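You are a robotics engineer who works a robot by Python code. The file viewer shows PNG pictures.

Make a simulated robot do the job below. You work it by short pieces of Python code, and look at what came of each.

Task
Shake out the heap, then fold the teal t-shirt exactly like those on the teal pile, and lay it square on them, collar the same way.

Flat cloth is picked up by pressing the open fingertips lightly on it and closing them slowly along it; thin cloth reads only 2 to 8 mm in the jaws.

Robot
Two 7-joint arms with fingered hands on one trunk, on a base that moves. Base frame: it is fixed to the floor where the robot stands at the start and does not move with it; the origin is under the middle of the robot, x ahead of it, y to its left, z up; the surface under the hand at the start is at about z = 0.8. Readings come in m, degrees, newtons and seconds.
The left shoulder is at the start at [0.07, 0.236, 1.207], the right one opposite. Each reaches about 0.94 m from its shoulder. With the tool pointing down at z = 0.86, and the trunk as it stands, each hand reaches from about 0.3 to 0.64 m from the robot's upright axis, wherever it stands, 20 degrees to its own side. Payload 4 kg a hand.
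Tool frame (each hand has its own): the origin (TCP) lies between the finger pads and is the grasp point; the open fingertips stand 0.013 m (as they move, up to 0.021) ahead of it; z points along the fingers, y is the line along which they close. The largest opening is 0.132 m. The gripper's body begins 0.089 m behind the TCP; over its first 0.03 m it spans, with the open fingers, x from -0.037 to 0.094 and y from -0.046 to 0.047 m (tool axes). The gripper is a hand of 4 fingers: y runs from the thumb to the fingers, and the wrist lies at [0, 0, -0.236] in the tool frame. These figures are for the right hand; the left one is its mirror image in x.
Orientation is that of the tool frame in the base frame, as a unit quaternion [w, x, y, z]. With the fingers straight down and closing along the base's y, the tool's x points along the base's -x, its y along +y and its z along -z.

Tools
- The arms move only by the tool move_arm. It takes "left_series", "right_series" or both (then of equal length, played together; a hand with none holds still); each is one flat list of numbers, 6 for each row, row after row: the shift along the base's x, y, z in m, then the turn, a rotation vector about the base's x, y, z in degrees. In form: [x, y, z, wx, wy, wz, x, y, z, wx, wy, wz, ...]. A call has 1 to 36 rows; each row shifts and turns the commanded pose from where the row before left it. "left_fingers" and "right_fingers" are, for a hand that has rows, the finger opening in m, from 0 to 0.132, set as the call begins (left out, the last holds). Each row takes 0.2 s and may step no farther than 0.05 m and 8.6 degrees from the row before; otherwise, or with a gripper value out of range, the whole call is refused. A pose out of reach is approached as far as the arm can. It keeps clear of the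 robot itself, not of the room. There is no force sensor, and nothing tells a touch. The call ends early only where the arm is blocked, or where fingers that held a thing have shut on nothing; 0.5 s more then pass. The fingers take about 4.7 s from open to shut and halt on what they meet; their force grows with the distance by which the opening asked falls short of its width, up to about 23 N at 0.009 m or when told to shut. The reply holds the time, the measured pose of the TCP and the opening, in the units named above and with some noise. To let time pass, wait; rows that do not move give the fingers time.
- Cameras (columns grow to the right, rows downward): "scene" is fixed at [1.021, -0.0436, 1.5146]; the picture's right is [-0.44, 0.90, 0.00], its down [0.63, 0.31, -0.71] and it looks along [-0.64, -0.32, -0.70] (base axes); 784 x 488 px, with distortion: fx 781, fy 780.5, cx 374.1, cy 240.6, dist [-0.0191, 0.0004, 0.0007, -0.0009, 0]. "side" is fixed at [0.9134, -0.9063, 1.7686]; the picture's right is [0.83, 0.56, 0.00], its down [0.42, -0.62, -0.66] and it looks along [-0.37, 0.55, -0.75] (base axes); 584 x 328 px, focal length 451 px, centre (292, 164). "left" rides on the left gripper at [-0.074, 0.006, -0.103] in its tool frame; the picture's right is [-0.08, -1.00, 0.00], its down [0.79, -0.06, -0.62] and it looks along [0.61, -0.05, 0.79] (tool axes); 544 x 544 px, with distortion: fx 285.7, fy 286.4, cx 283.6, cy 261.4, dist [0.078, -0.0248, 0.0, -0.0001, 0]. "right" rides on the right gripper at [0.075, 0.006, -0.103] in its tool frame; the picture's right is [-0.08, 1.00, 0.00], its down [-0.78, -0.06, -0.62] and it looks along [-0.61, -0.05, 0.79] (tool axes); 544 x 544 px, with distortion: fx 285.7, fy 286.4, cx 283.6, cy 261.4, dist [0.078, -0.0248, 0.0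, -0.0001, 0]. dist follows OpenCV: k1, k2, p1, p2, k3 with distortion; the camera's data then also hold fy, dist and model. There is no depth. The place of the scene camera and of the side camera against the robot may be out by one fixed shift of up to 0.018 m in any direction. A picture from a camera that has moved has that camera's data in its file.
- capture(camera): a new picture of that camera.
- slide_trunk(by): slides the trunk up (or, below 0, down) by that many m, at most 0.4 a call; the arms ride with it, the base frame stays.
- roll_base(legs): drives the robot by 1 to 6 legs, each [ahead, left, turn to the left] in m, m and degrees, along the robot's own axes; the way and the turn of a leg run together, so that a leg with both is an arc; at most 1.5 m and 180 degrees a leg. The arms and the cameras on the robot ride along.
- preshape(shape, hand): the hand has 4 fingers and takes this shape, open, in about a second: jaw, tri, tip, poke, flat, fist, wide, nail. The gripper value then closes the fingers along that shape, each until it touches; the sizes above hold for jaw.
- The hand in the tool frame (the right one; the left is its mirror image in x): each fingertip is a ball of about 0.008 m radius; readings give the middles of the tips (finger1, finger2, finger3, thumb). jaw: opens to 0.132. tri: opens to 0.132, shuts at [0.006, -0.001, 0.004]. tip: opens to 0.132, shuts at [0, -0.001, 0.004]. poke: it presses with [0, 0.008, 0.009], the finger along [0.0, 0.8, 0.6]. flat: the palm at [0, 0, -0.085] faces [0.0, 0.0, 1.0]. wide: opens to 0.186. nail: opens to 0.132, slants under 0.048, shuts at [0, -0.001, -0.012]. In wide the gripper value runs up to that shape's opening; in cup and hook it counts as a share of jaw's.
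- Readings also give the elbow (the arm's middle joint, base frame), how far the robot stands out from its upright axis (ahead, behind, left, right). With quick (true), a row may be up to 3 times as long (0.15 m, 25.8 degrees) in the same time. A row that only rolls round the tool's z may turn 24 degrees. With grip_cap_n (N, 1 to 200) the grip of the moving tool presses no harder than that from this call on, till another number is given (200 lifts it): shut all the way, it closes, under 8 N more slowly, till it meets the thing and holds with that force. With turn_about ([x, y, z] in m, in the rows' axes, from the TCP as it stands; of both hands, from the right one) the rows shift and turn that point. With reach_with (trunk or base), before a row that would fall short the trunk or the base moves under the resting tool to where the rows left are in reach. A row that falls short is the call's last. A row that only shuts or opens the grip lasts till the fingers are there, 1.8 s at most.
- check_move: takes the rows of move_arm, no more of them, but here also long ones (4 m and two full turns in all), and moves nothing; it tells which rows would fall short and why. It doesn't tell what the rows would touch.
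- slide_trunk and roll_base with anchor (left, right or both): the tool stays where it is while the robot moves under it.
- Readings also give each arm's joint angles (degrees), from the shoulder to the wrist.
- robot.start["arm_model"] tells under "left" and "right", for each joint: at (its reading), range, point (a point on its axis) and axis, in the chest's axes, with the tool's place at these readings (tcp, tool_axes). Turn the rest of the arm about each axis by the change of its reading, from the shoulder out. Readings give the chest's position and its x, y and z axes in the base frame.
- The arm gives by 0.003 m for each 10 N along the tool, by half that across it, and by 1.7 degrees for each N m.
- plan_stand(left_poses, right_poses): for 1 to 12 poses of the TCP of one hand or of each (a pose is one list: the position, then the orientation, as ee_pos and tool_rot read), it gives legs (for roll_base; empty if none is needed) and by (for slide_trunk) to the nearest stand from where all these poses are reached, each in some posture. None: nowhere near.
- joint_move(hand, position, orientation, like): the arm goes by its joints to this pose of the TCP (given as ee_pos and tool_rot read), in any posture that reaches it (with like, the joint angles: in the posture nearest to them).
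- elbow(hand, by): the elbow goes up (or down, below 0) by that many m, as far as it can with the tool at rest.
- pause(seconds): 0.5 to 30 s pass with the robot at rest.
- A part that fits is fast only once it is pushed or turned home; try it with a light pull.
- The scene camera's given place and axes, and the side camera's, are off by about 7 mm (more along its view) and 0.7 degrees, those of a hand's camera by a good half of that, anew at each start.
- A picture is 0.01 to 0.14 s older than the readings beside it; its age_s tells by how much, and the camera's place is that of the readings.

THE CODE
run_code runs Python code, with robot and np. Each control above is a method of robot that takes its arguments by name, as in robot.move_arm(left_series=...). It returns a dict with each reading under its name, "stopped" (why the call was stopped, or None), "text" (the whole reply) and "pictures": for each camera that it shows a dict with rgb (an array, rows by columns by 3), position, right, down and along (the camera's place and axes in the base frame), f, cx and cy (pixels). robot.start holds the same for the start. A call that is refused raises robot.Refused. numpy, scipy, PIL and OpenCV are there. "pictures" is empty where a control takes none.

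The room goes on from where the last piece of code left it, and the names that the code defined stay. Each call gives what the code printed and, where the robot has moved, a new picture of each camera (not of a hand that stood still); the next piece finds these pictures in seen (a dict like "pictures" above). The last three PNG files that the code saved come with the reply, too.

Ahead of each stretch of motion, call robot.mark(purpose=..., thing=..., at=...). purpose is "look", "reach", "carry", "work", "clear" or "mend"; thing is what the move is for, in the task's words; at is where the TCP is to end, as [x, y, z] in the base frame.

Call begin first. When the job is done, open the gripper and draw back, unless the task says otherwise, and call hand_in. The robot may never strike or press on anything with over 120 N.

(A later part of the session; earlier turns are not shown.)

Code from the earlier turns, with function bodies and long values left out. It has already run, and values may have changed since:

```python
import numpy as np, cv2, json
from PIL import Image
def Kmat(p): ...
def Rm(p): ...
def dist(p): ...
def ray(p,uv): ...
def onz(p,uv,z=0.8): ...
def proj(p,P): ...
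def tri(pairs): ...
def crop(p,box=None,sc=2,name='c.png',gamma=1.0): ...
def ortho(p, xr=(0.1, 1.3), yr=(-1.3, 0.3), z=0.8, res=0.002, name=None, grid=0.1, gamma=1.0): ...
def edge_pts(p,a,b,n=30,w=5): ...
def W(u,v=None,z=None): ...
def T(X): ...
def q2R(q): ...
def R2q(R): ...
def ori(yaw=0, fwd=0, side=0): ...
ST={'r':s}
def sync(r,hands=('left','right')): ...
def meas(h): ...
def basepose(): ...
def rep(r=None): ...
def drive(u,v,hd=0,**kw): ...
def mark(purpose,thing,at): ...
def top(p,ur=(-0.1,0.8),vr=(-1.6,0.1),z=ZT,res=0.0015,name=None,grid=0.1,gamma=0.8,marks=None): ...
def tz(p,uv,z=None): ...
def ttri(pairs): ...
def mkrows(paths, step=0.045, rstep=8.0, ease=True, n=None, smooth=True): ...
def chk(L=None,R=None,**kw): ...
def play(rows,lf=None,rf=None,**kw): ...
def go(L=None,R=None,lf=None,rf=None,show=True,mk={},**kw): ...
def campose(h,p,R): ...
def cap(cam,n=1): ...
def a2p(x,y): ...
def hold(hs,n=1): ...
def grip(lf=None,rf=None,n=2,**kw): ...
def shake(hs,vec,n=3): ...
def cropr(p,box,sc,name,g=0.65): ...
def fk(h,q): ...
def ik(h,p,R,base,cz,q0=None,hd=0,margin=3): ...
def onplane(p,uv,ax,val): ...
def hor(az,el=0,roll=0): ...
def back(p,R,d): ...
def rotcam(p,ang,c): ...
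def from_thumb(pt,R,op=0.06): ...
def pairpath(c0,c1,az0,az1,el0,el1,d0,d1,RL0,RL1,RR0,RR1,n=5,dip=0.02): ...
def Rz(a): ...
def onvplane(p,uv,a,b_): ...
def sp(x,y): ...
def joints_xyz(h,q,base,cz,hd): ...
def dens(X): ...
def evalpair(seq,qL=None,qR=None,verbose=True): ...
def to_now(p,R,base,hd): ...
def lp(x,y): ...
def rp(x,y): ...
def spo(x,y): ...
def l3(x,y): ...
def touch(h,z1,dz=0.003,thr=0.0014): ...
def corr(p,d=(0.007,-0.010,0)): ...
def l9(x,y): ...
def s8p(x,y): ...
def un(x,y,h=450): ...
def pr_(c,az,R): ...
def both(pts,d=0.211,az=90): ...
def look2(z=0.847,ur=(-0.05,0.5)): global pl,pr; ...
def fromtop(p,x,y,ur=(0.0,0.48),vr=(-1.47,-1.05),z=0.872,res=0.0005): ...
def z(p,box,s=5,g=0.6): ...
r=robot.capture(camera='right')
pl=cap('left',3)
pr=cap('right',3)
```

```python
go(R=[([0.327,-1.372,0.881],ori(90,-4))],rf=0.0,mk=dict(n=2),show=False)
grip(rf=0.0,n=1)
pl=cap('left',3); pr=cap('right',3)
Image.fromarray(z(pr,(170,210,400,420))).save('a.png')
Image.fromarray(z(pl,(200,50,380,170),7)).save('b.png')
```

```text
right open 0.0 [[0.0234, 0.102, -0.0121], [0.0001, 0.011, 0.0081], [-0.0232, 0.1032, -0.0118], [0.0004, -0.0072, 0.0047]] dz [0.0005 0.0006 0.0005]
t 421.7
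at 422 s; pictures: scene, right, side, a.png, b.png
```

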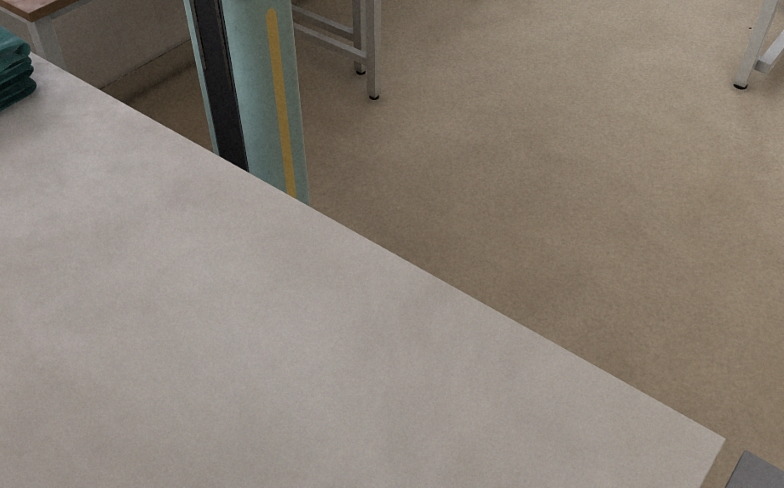

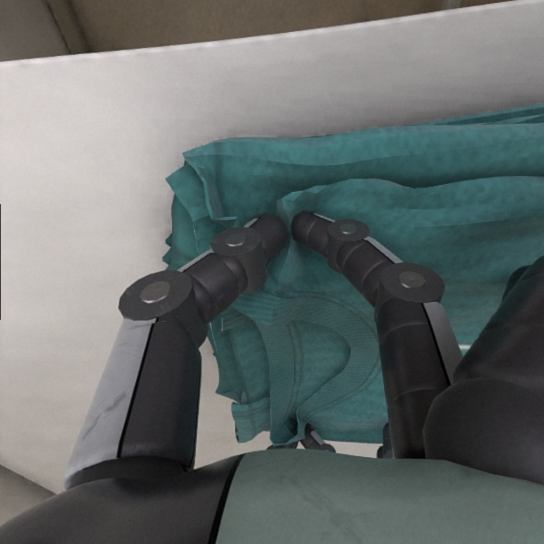

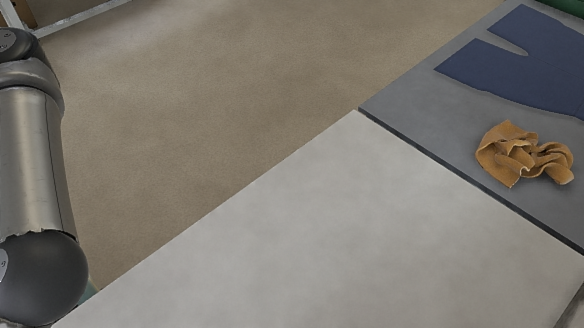

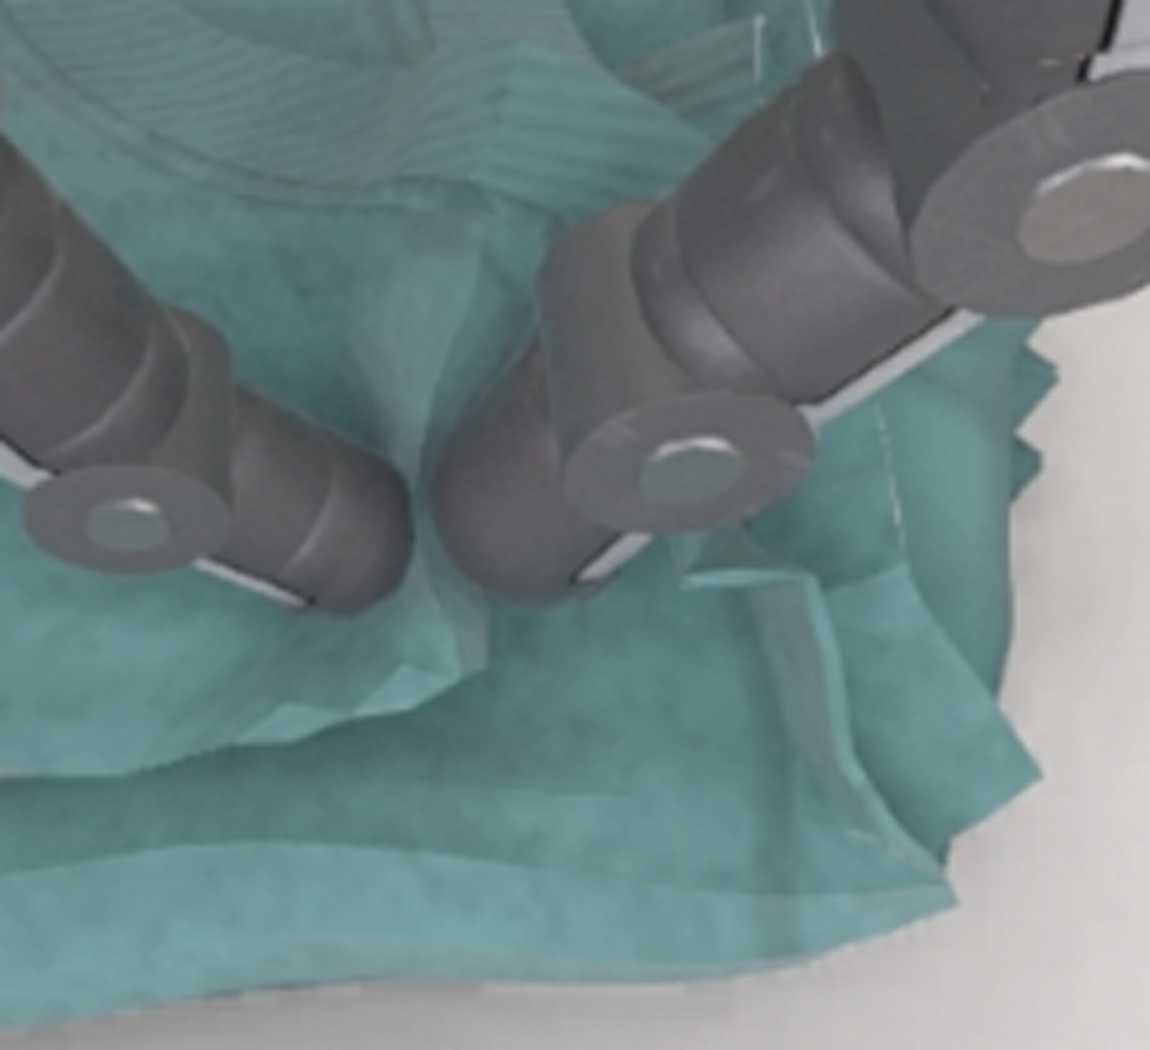

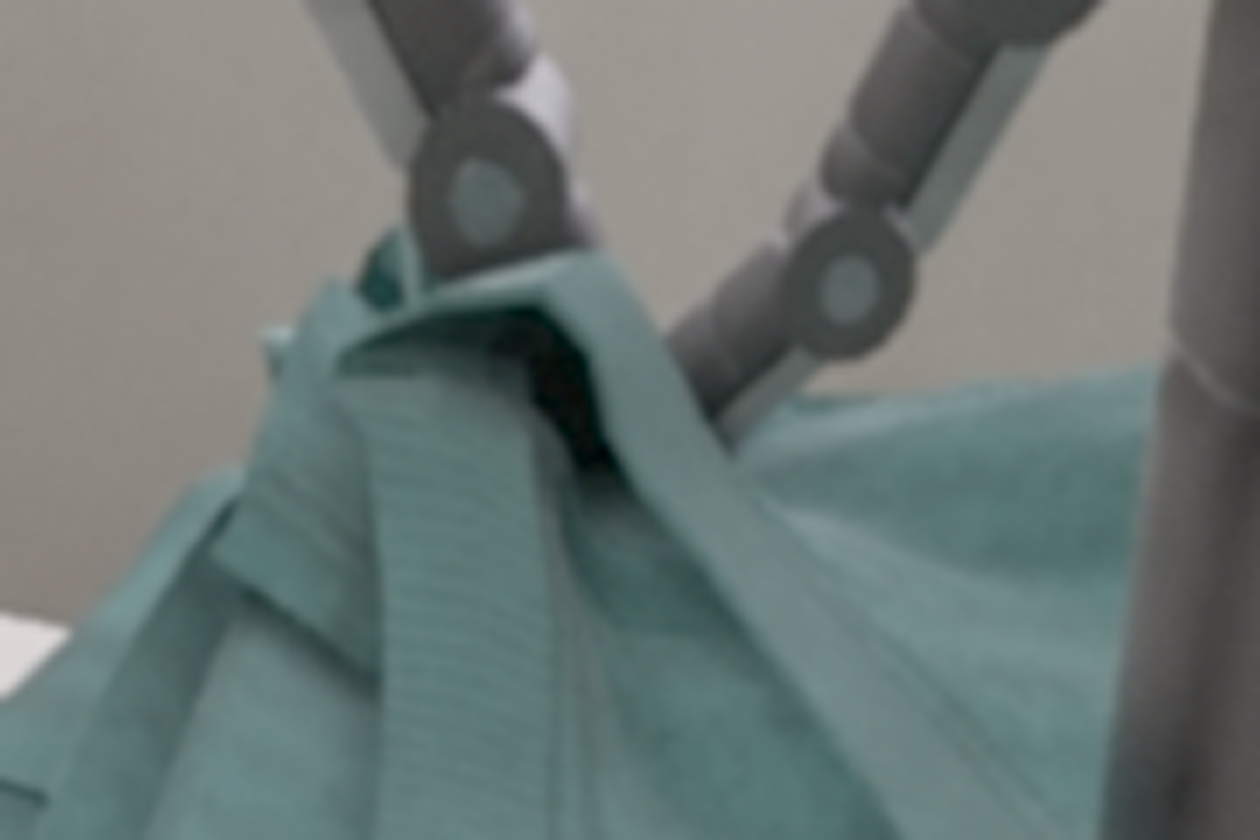

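```python
ps0=cap('scene',3)
mark('work','collar half of the teal t-shirt',[0.378,-1.157,0.89])
go(L=[([0.340,-1.162,0.905],ori(90,-6)),([0.348,-1.158,0.925],ori(90,-4))],R=[([0.331,-1.373,0.903],ori(90,-4)),([0.344,-1.376,0.927],ori(90,-4))],mk=dict(step=0.012))
look2(0.9,ur=(0.0,0.5))
ps=cap('scene',3)
def zs(p): return cv2.resize((255*(p['rgb'][0:130,0:100]/255.)**0.6).astype(np.uint8),None,fx=6,fy=6,interpolation=cv2.INTER_CUBIC)
Image.fromarray(np.hstack([zs(ps0),zs(ps)])).save('c.png')
```

```text
t 423.2 stopped None base (array([-0.1577, -1.0233]), np.float64(-12.15)) chest z 1.3531
left [ 0.3472 -1.1581  0.9243] z [-0.07  0.   -1.  ] y [-1.   -0.    0.07] open 0.0 q [94.1, 0.5, -119.1, 77.4, -62.4, 13.8, 0.7] elb [ 0.29 -0.91  1.36]
right [ 0.3444 -1.3757  0.9266] z [-0.07  0.01 -1.  ] y [-1.   -0.    0.07] open 0.0 q [95.1, 30.8, -120.5, 82.6, -65.8, 10.4, -50.3] elb [ 0.13 -1.49  1.36]
at 425 s; pictures: scene, right, left, side, a.png, b.png, c.png
```

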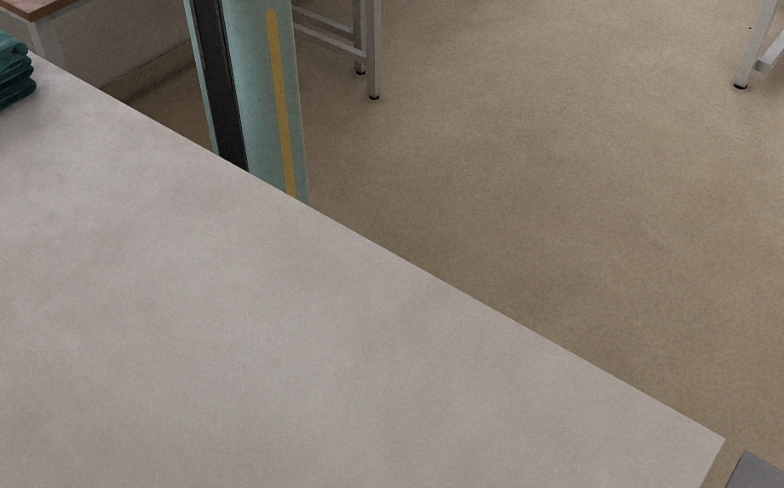

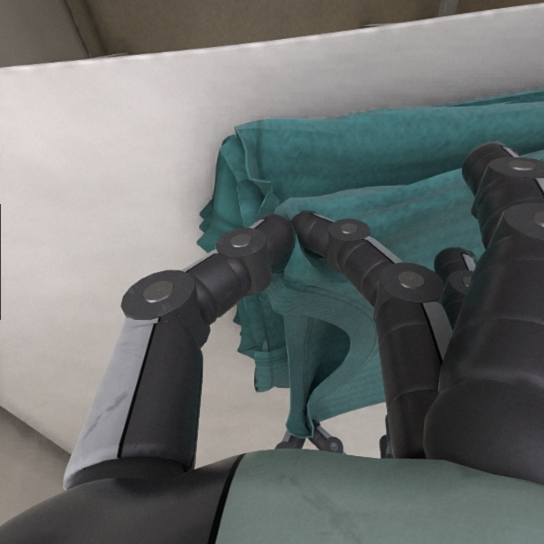

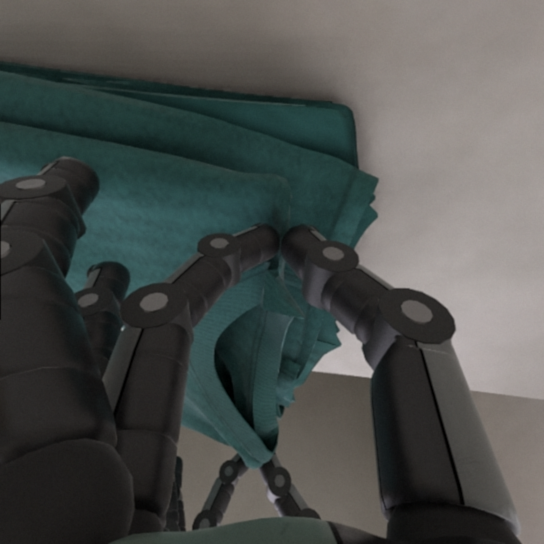

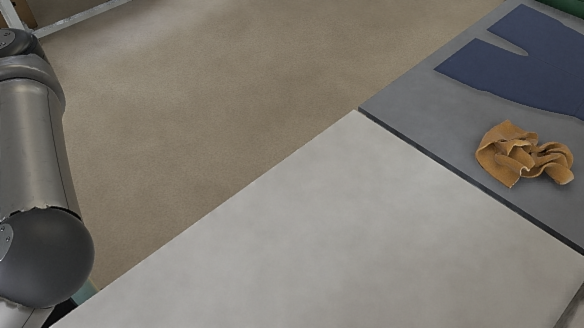

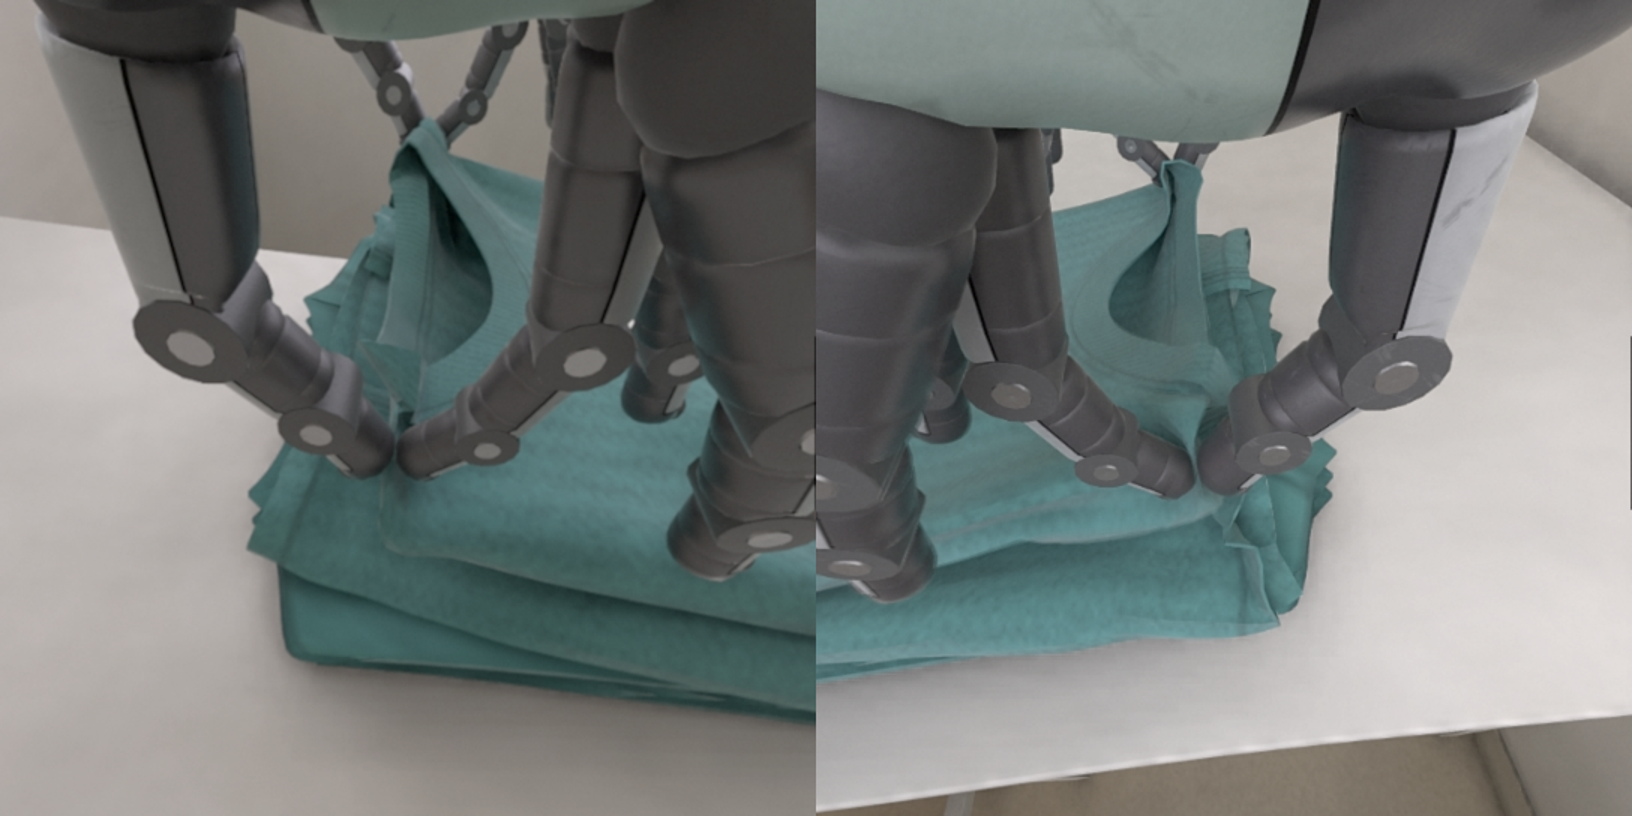

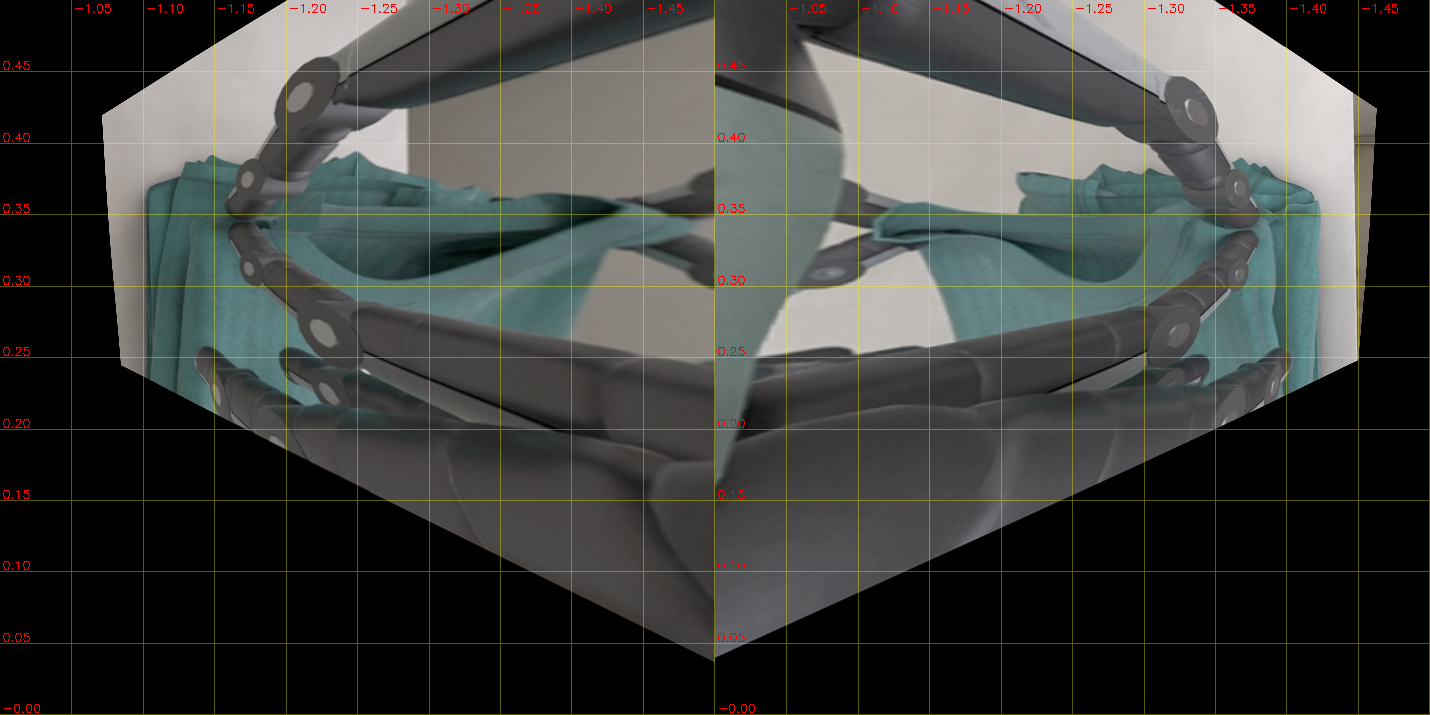

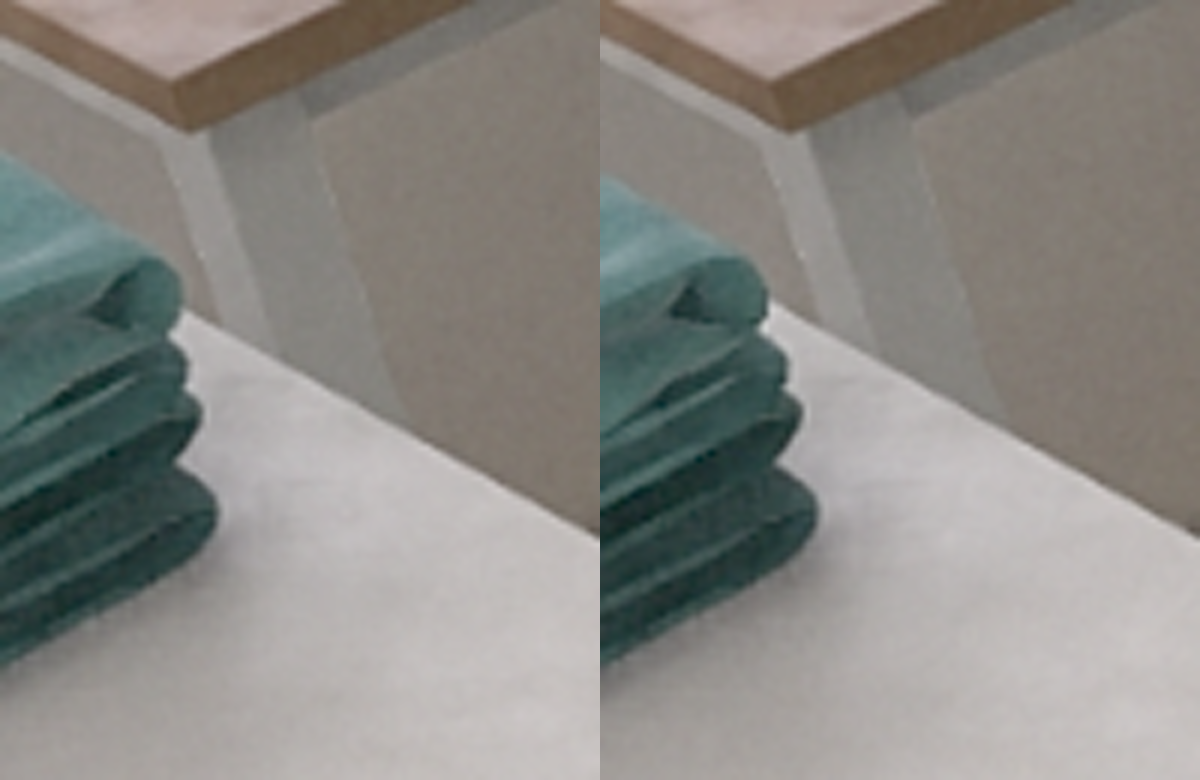

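```python
def zs2(p):
    im=zs(p).copy()
    for u,col in ((0.045,(255,0,0)),(0.055,(255,255,0)),(0.065,(0,0,255))):
        pts=proj(p,W(np.array([[u,-1.122,zz] for zz in (0.80,0.82,0.84,0.86,0.88,0.9)])))
        for a,b in zip(pts[:-1],pts[1:]):
            cv2.line(im,tuple(((a+0.5)*6).astype(int)),tuple(((b+0.5)*6).astype(int)),col,1)
        for a in pts: cv2.circle(im,tuple(((a+0.5)*6).astype(int)),2,col,-1)
    return im
Image.fromarray(np.hstack([zs2(ps0),zs2(ps)])).save('c.png')
print(ST['r']['left_fingertips'],ST['r']['right_fingertips'])
```

```text
[[-0.0228, 0.0769, 0.0031], [0.0003, 0.0087, 0.0077], [0.0232, 0.0776, 0.003], [0.0006, -0.0084, 0.0048]] [[0.023, 0.083, 0.001], [0.0004, 0.0115, 0.0073], [-0.023, 0.0827, 0.0029], [0.0001, -0.0057, 0.0036]]
at 425 s; pictures: c.png
```

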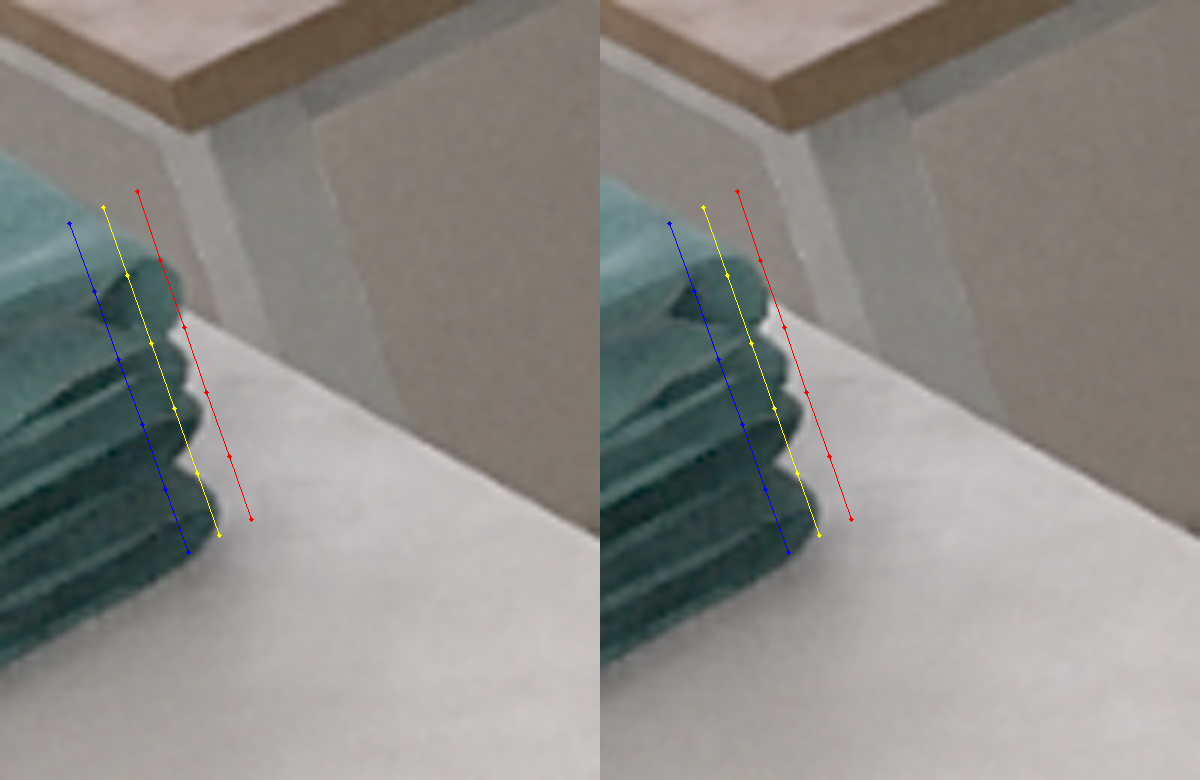

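```python
go(L=[([0.364,-1.154,0.922],ori(90,-4)),([0.370,-1.152,0.900],ori(90,-6))],R=[([0.364,-1.373,0.925],ori(90,-4)),([0.372,-1.372,0.905],ori(90,-6))],mk=dict(step=0.01))
look2(0.885,ur=(0.15,0.5))
ps=cap('scene',3)
Image.fromarray(np.hstack([zs2(ps0),zs2(ps)])).save('c.png')
```

```text
t 426.2 stopped None base (array([-0.1577, -1.0233]), np.float64(-12.15)) chest z 1.3531
left [ 0.3698 -1.1513  0.8991] z [-0.1   0.01 -0.99] y [-0.99 -0.    0.1 ] open 0.0 q [91.0, -1.1, -121.9, 68.6, -61.1, 17.7, -5.3] elb [ 0.29 -0.92  1.34]
right [ 0.3724 -1.3708  0.9048] z [-0.1  -0.   -0.99] y [-0.99  0.    0.1 ] open 0.0 q [91.6, 23.3, -121.8, 69.7, -65.9, 15.0, -54.4] elb [ 0.16 -1.45  1.35]
at 426 s; pictures: scene, right, left, side, a.png, b.png, c.png
```

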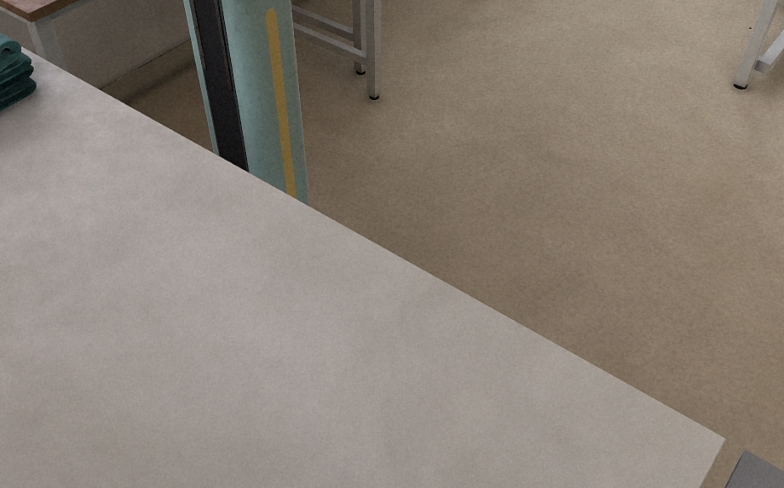

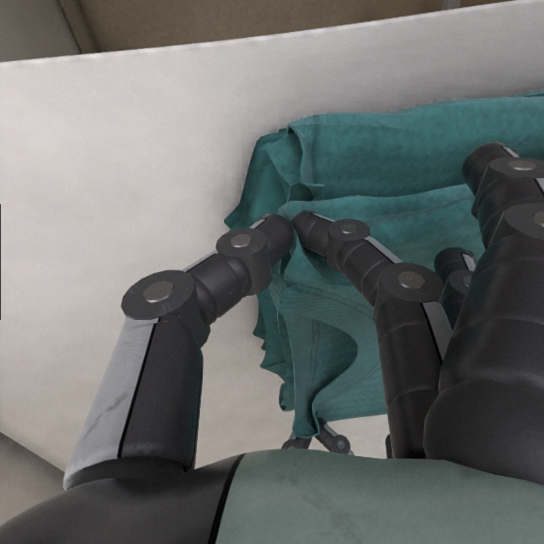

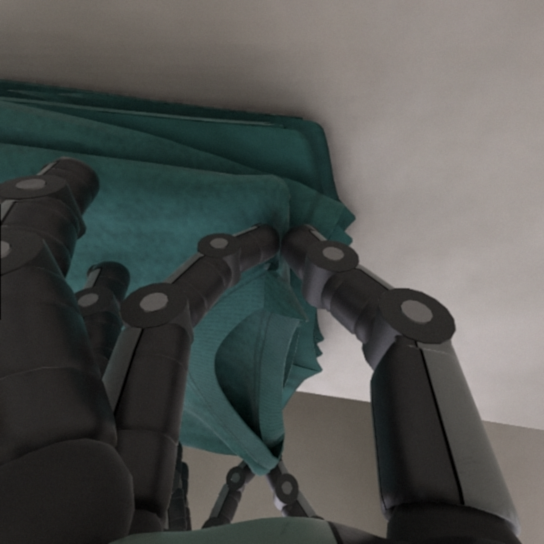

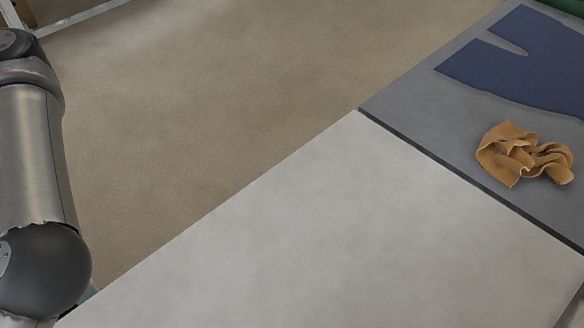

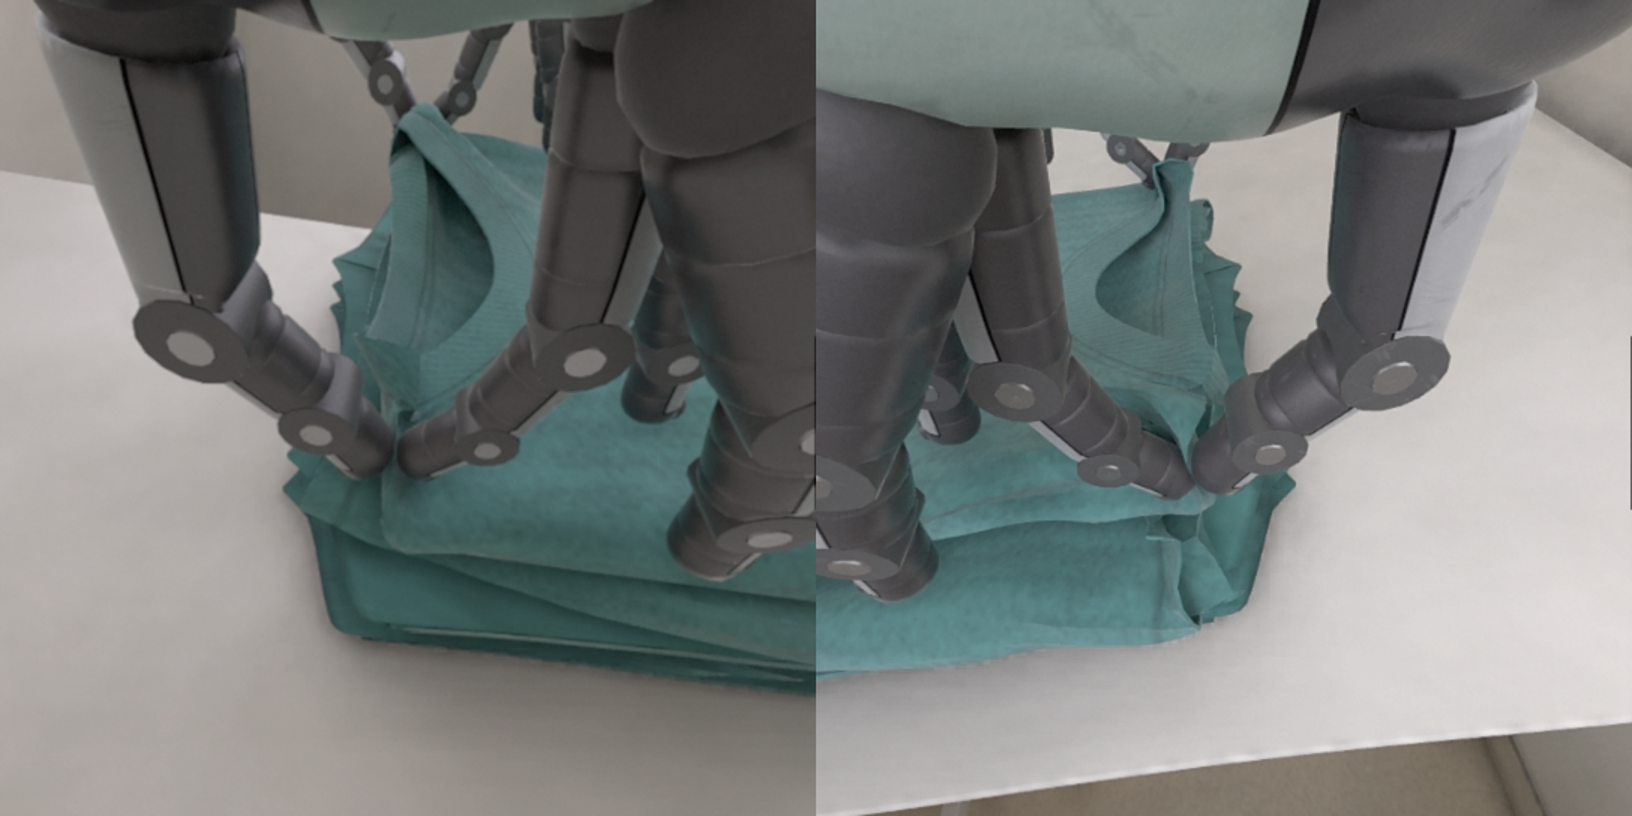

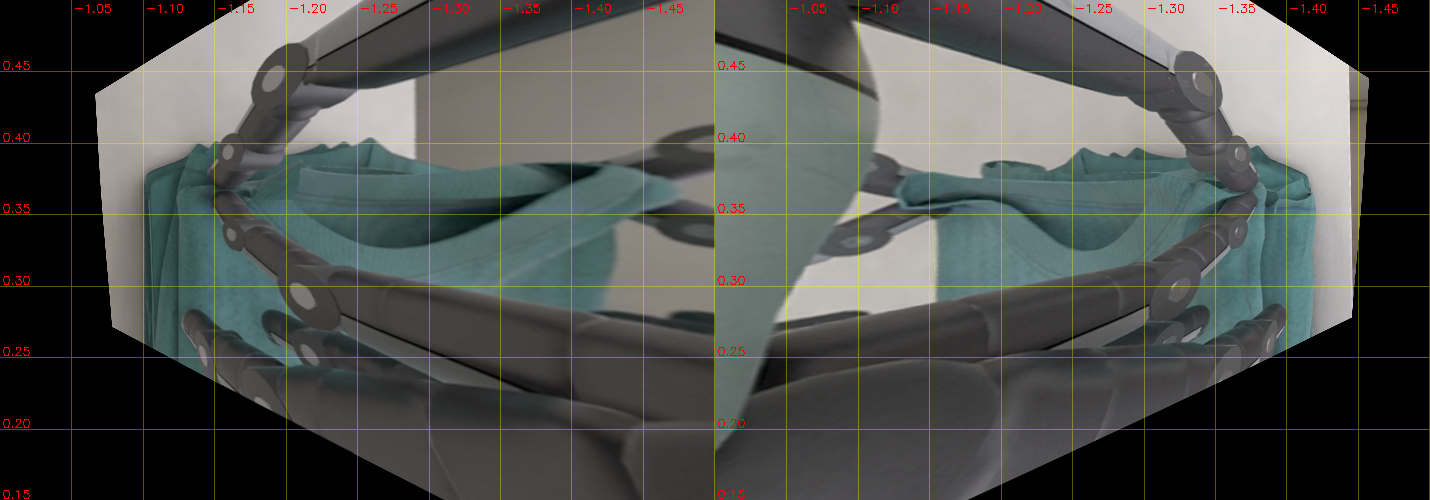

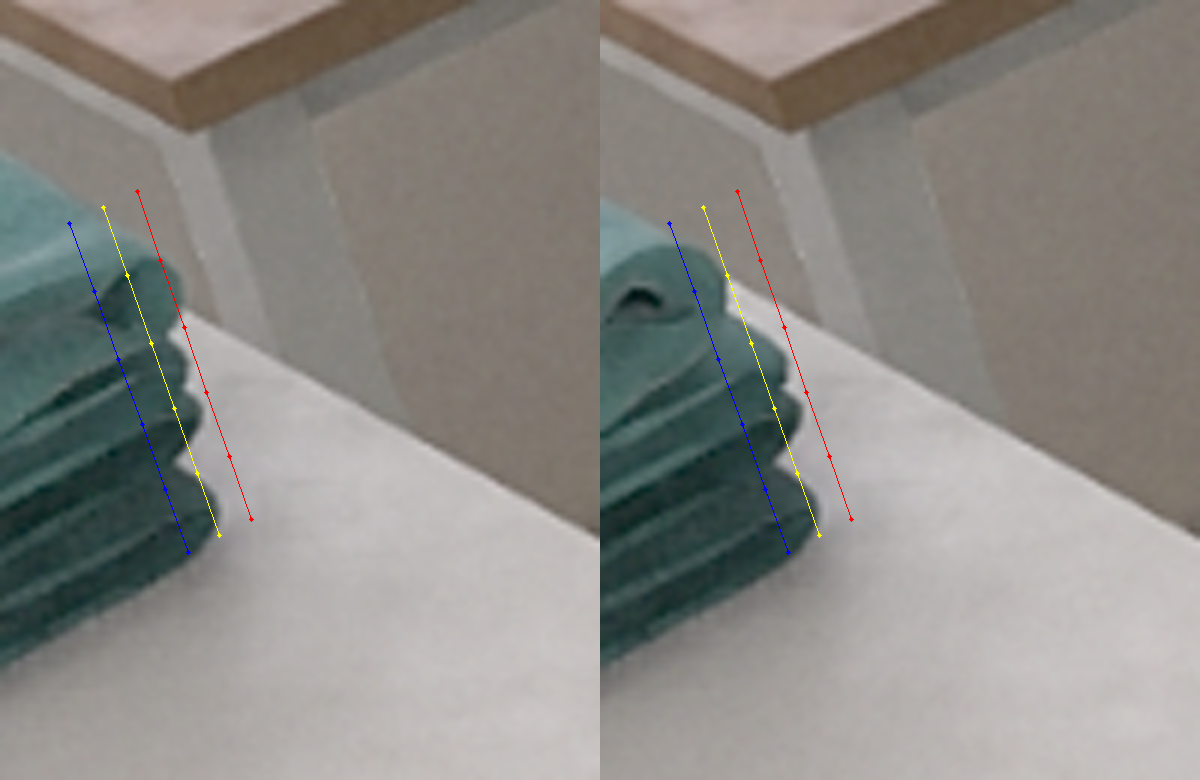

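```python
go(L=[([0.369,-1.153,0.886],ori(90,-6))],R=[([0.372,-1.374,0.892],ori(90,-6))],mk=dict(step=0.008),show=False)
mark('clear','shoulders of the teal t-shirt',[0.385,-1.153,0.92])
go(L=[([0.376,-1.153,0.887],ori(90,-6))],R=[([0.379,-1.374,0.893],ori(90,-6))],lf=0.026,rf=0.026,mk=dict(n=4))
look2(0.885,ur=(0.15,0.5))
```

```text
t 428.5 stopped None base (array([-0.1577, -1.0233]), np.float64(-12.15)) chest z 1.3531
left [ 0.3754 -1.1522  0.8861] z [-0.1   0.01 -0.99] y [-0.99 -0.    0.1 ] open 0.0289 q [89.5, -2.2, -122.9, 65.3, -60.4, 18.2, -6.8] elb [ 0.29 -0.92  1.33]
right [ 0.3798 -1.3737  0.8925] z [-0.1  -0.   -0.99] y [-0.99  0.    0.1 ] open 0.0274 q [90.1, 21.8, -122.4, 65.9, -65.0, 15.8, -55.9] elb [ 0.16 -1.44  1.34]
at 429 s; pictures: scene, right, left, side, a.png, b.png
```

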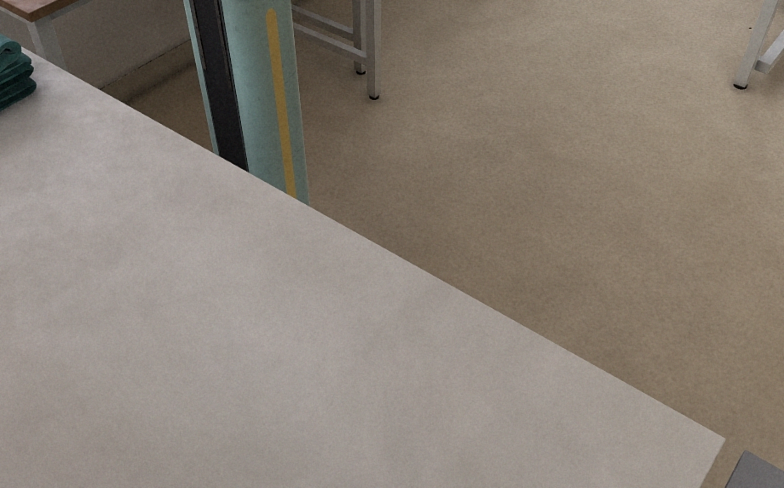

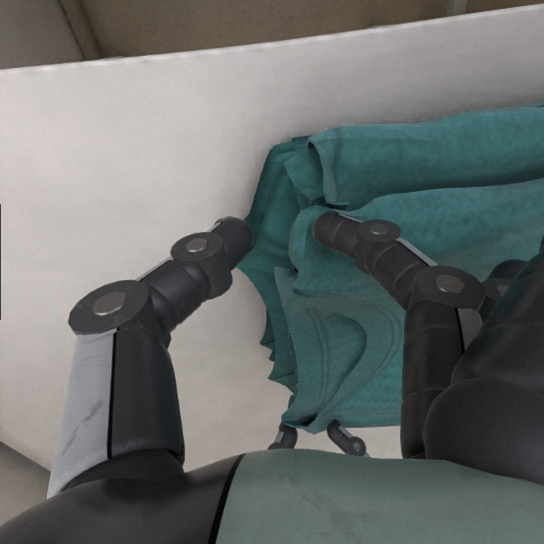

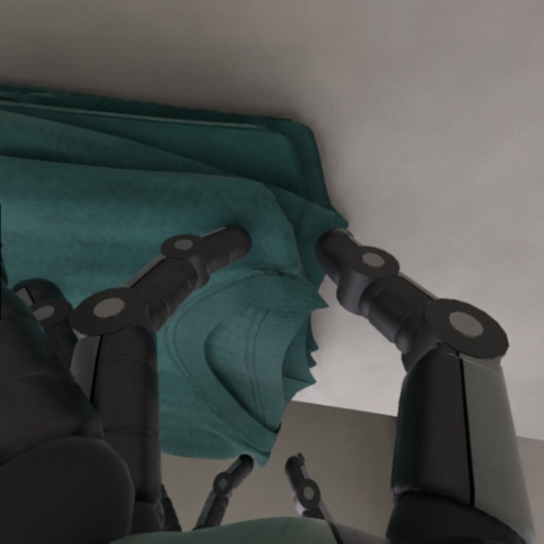

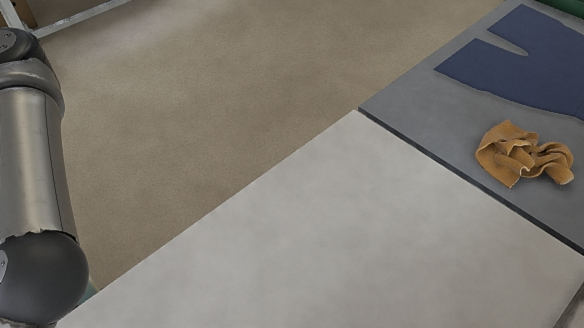

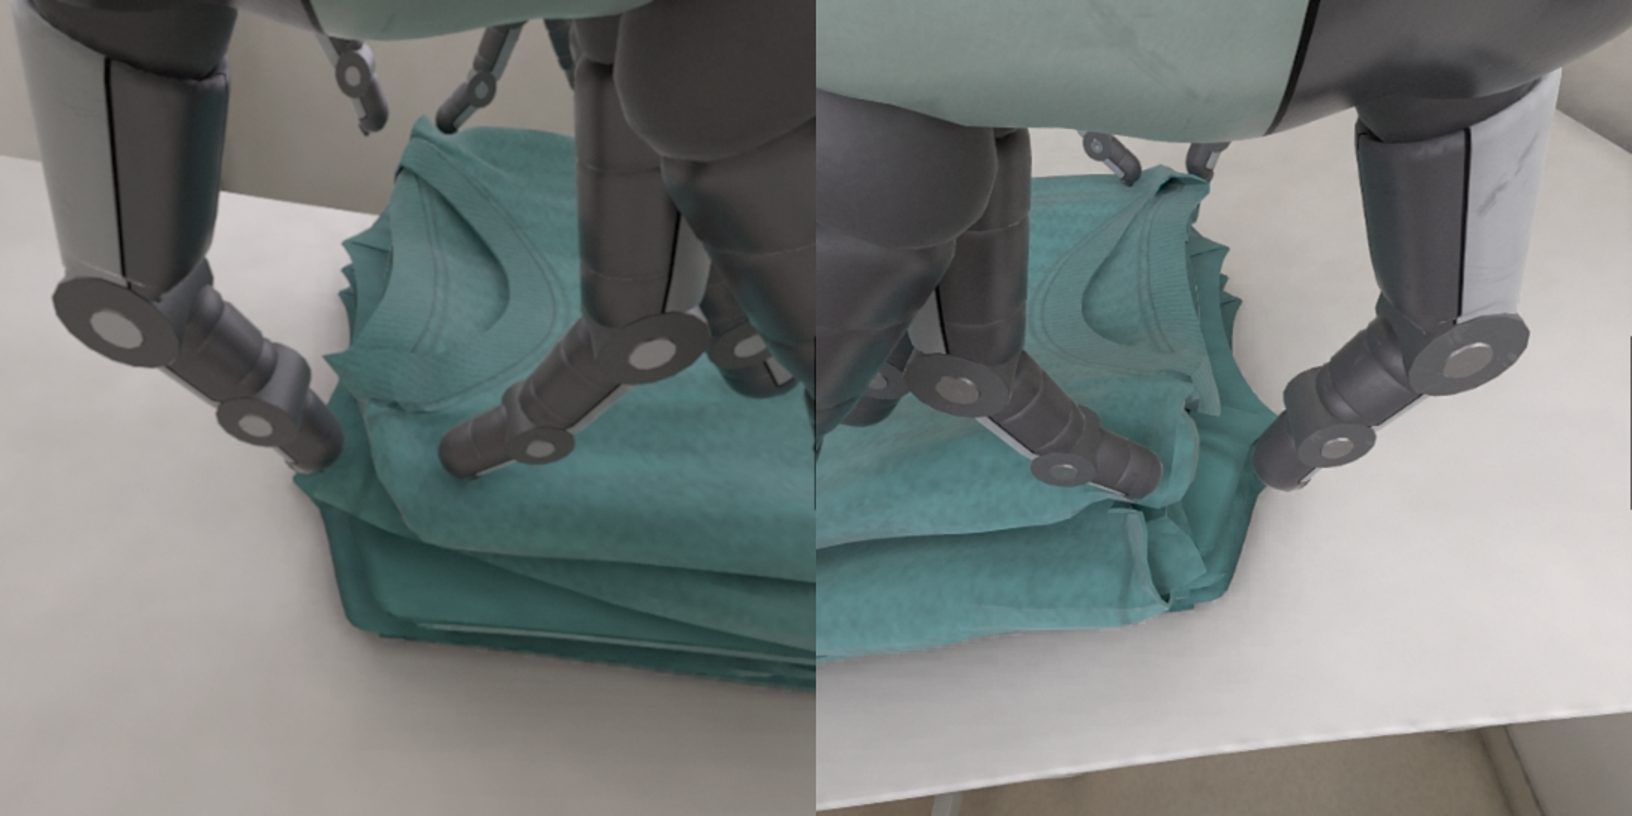

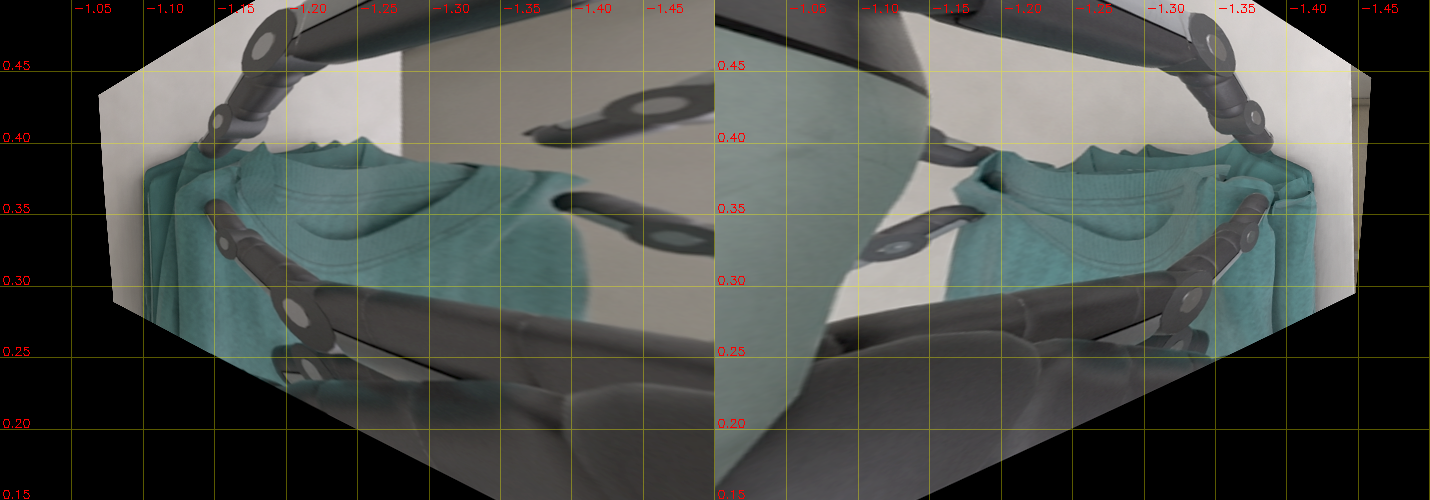

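```python
Lw=[([0.378,-1.153,0.92],ori(90,-6)),([0.33,-1.155,1.02],ori(90,-3)),([0.24,-1.16,1.10],ori(90,0))]
Rw=[([0.383,-1.376,0.925],ori(90,-6)),([0.33,-1.375,1.02],ori(90,-3)),([0.24,-1.372,1.10],ori(90,0))]
r=chk(L=Lw,R=Rw,step=0.03); print(r['text'][:120])
if 'every row is in reach' in r['text']:
    mark('clear','folded teal t-shirt',[0.24,-1.16,1.10])
    go(L=Lw[:1],R=Rw[:1],mk=dict(step=0.02),show=False)
    go(L=Lw[1:],R=Rw[1:],lf=0.132,rf=0.132,mk=dict(step=0.025))
    grip(lf=0.132,rf=0.132,n=1)
    look2(0.878,ur=(-0.02,0.48))
```

```text
10 rows: every row is in reach
left fingertips at the last pose, as now bent (base frame): [[0.376, -1.048, 1.111], [0.451, -1.087, 1.094], [0.369, -1.093, 1.109], [0.494, -1.096, 1.096]]
right fingertips at the last pose, as now bent (base frame): [[0.324, -1.3, 1.112], [0.408, -1.294, 1.095], [0.337, -1.256, 1.108], [0.451, -1.303, 1.096]]
every row is in reach
left fingertips at the last pose, as now bent (base frame): [[0.376, -1.048, 1.111], [0.451, -1.08
t 432.3 stopped None base (array([-0.1577, -1.0233]), np.float64(-12.15)) chest z 1.3486
left [ 0.2396 -1.1602  1.1003] z [-0.  0. -1.] y [-1. -0.  0.] open 0.1317 q [116.1, 4.2, -105.8, 107.7, -68.9, 20.6, 26.2] elb [ 0.27 -0.88  1.5 ]
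right [ 0.2403 -1.372   1.0997] z [ 0.01  0.   -1.  ] y [-1.    0.   -0.01] open 0.1321 q [124.0, 47.7, -121.7, 119.8, -74.2, 16.1, -34.1] elb [ 0.02 -1.55  1.48]
left open 0.1317 [[-0.0233, 0.1019, -0.0124], [-0.0001, 0.0737, 0.0052], [0.0233, 0.0985, -0.0086], [0.0003, -0.0748, 0.004]] dz [-0.001   0.0008 -0.0005]
right open 0.1321 [[0.0234, 0.1023, -0.0124], [0.0002, 0.0742, 0.0058], [-0.023, 0.1029, -0.0127], [-0.0002, -0.0752, 0.0046]] dz [ 0.0003  0.0004 -0.0005]
t 432.8
at 433 s; pictures: scene, right, left, side, a.png, b.png
```

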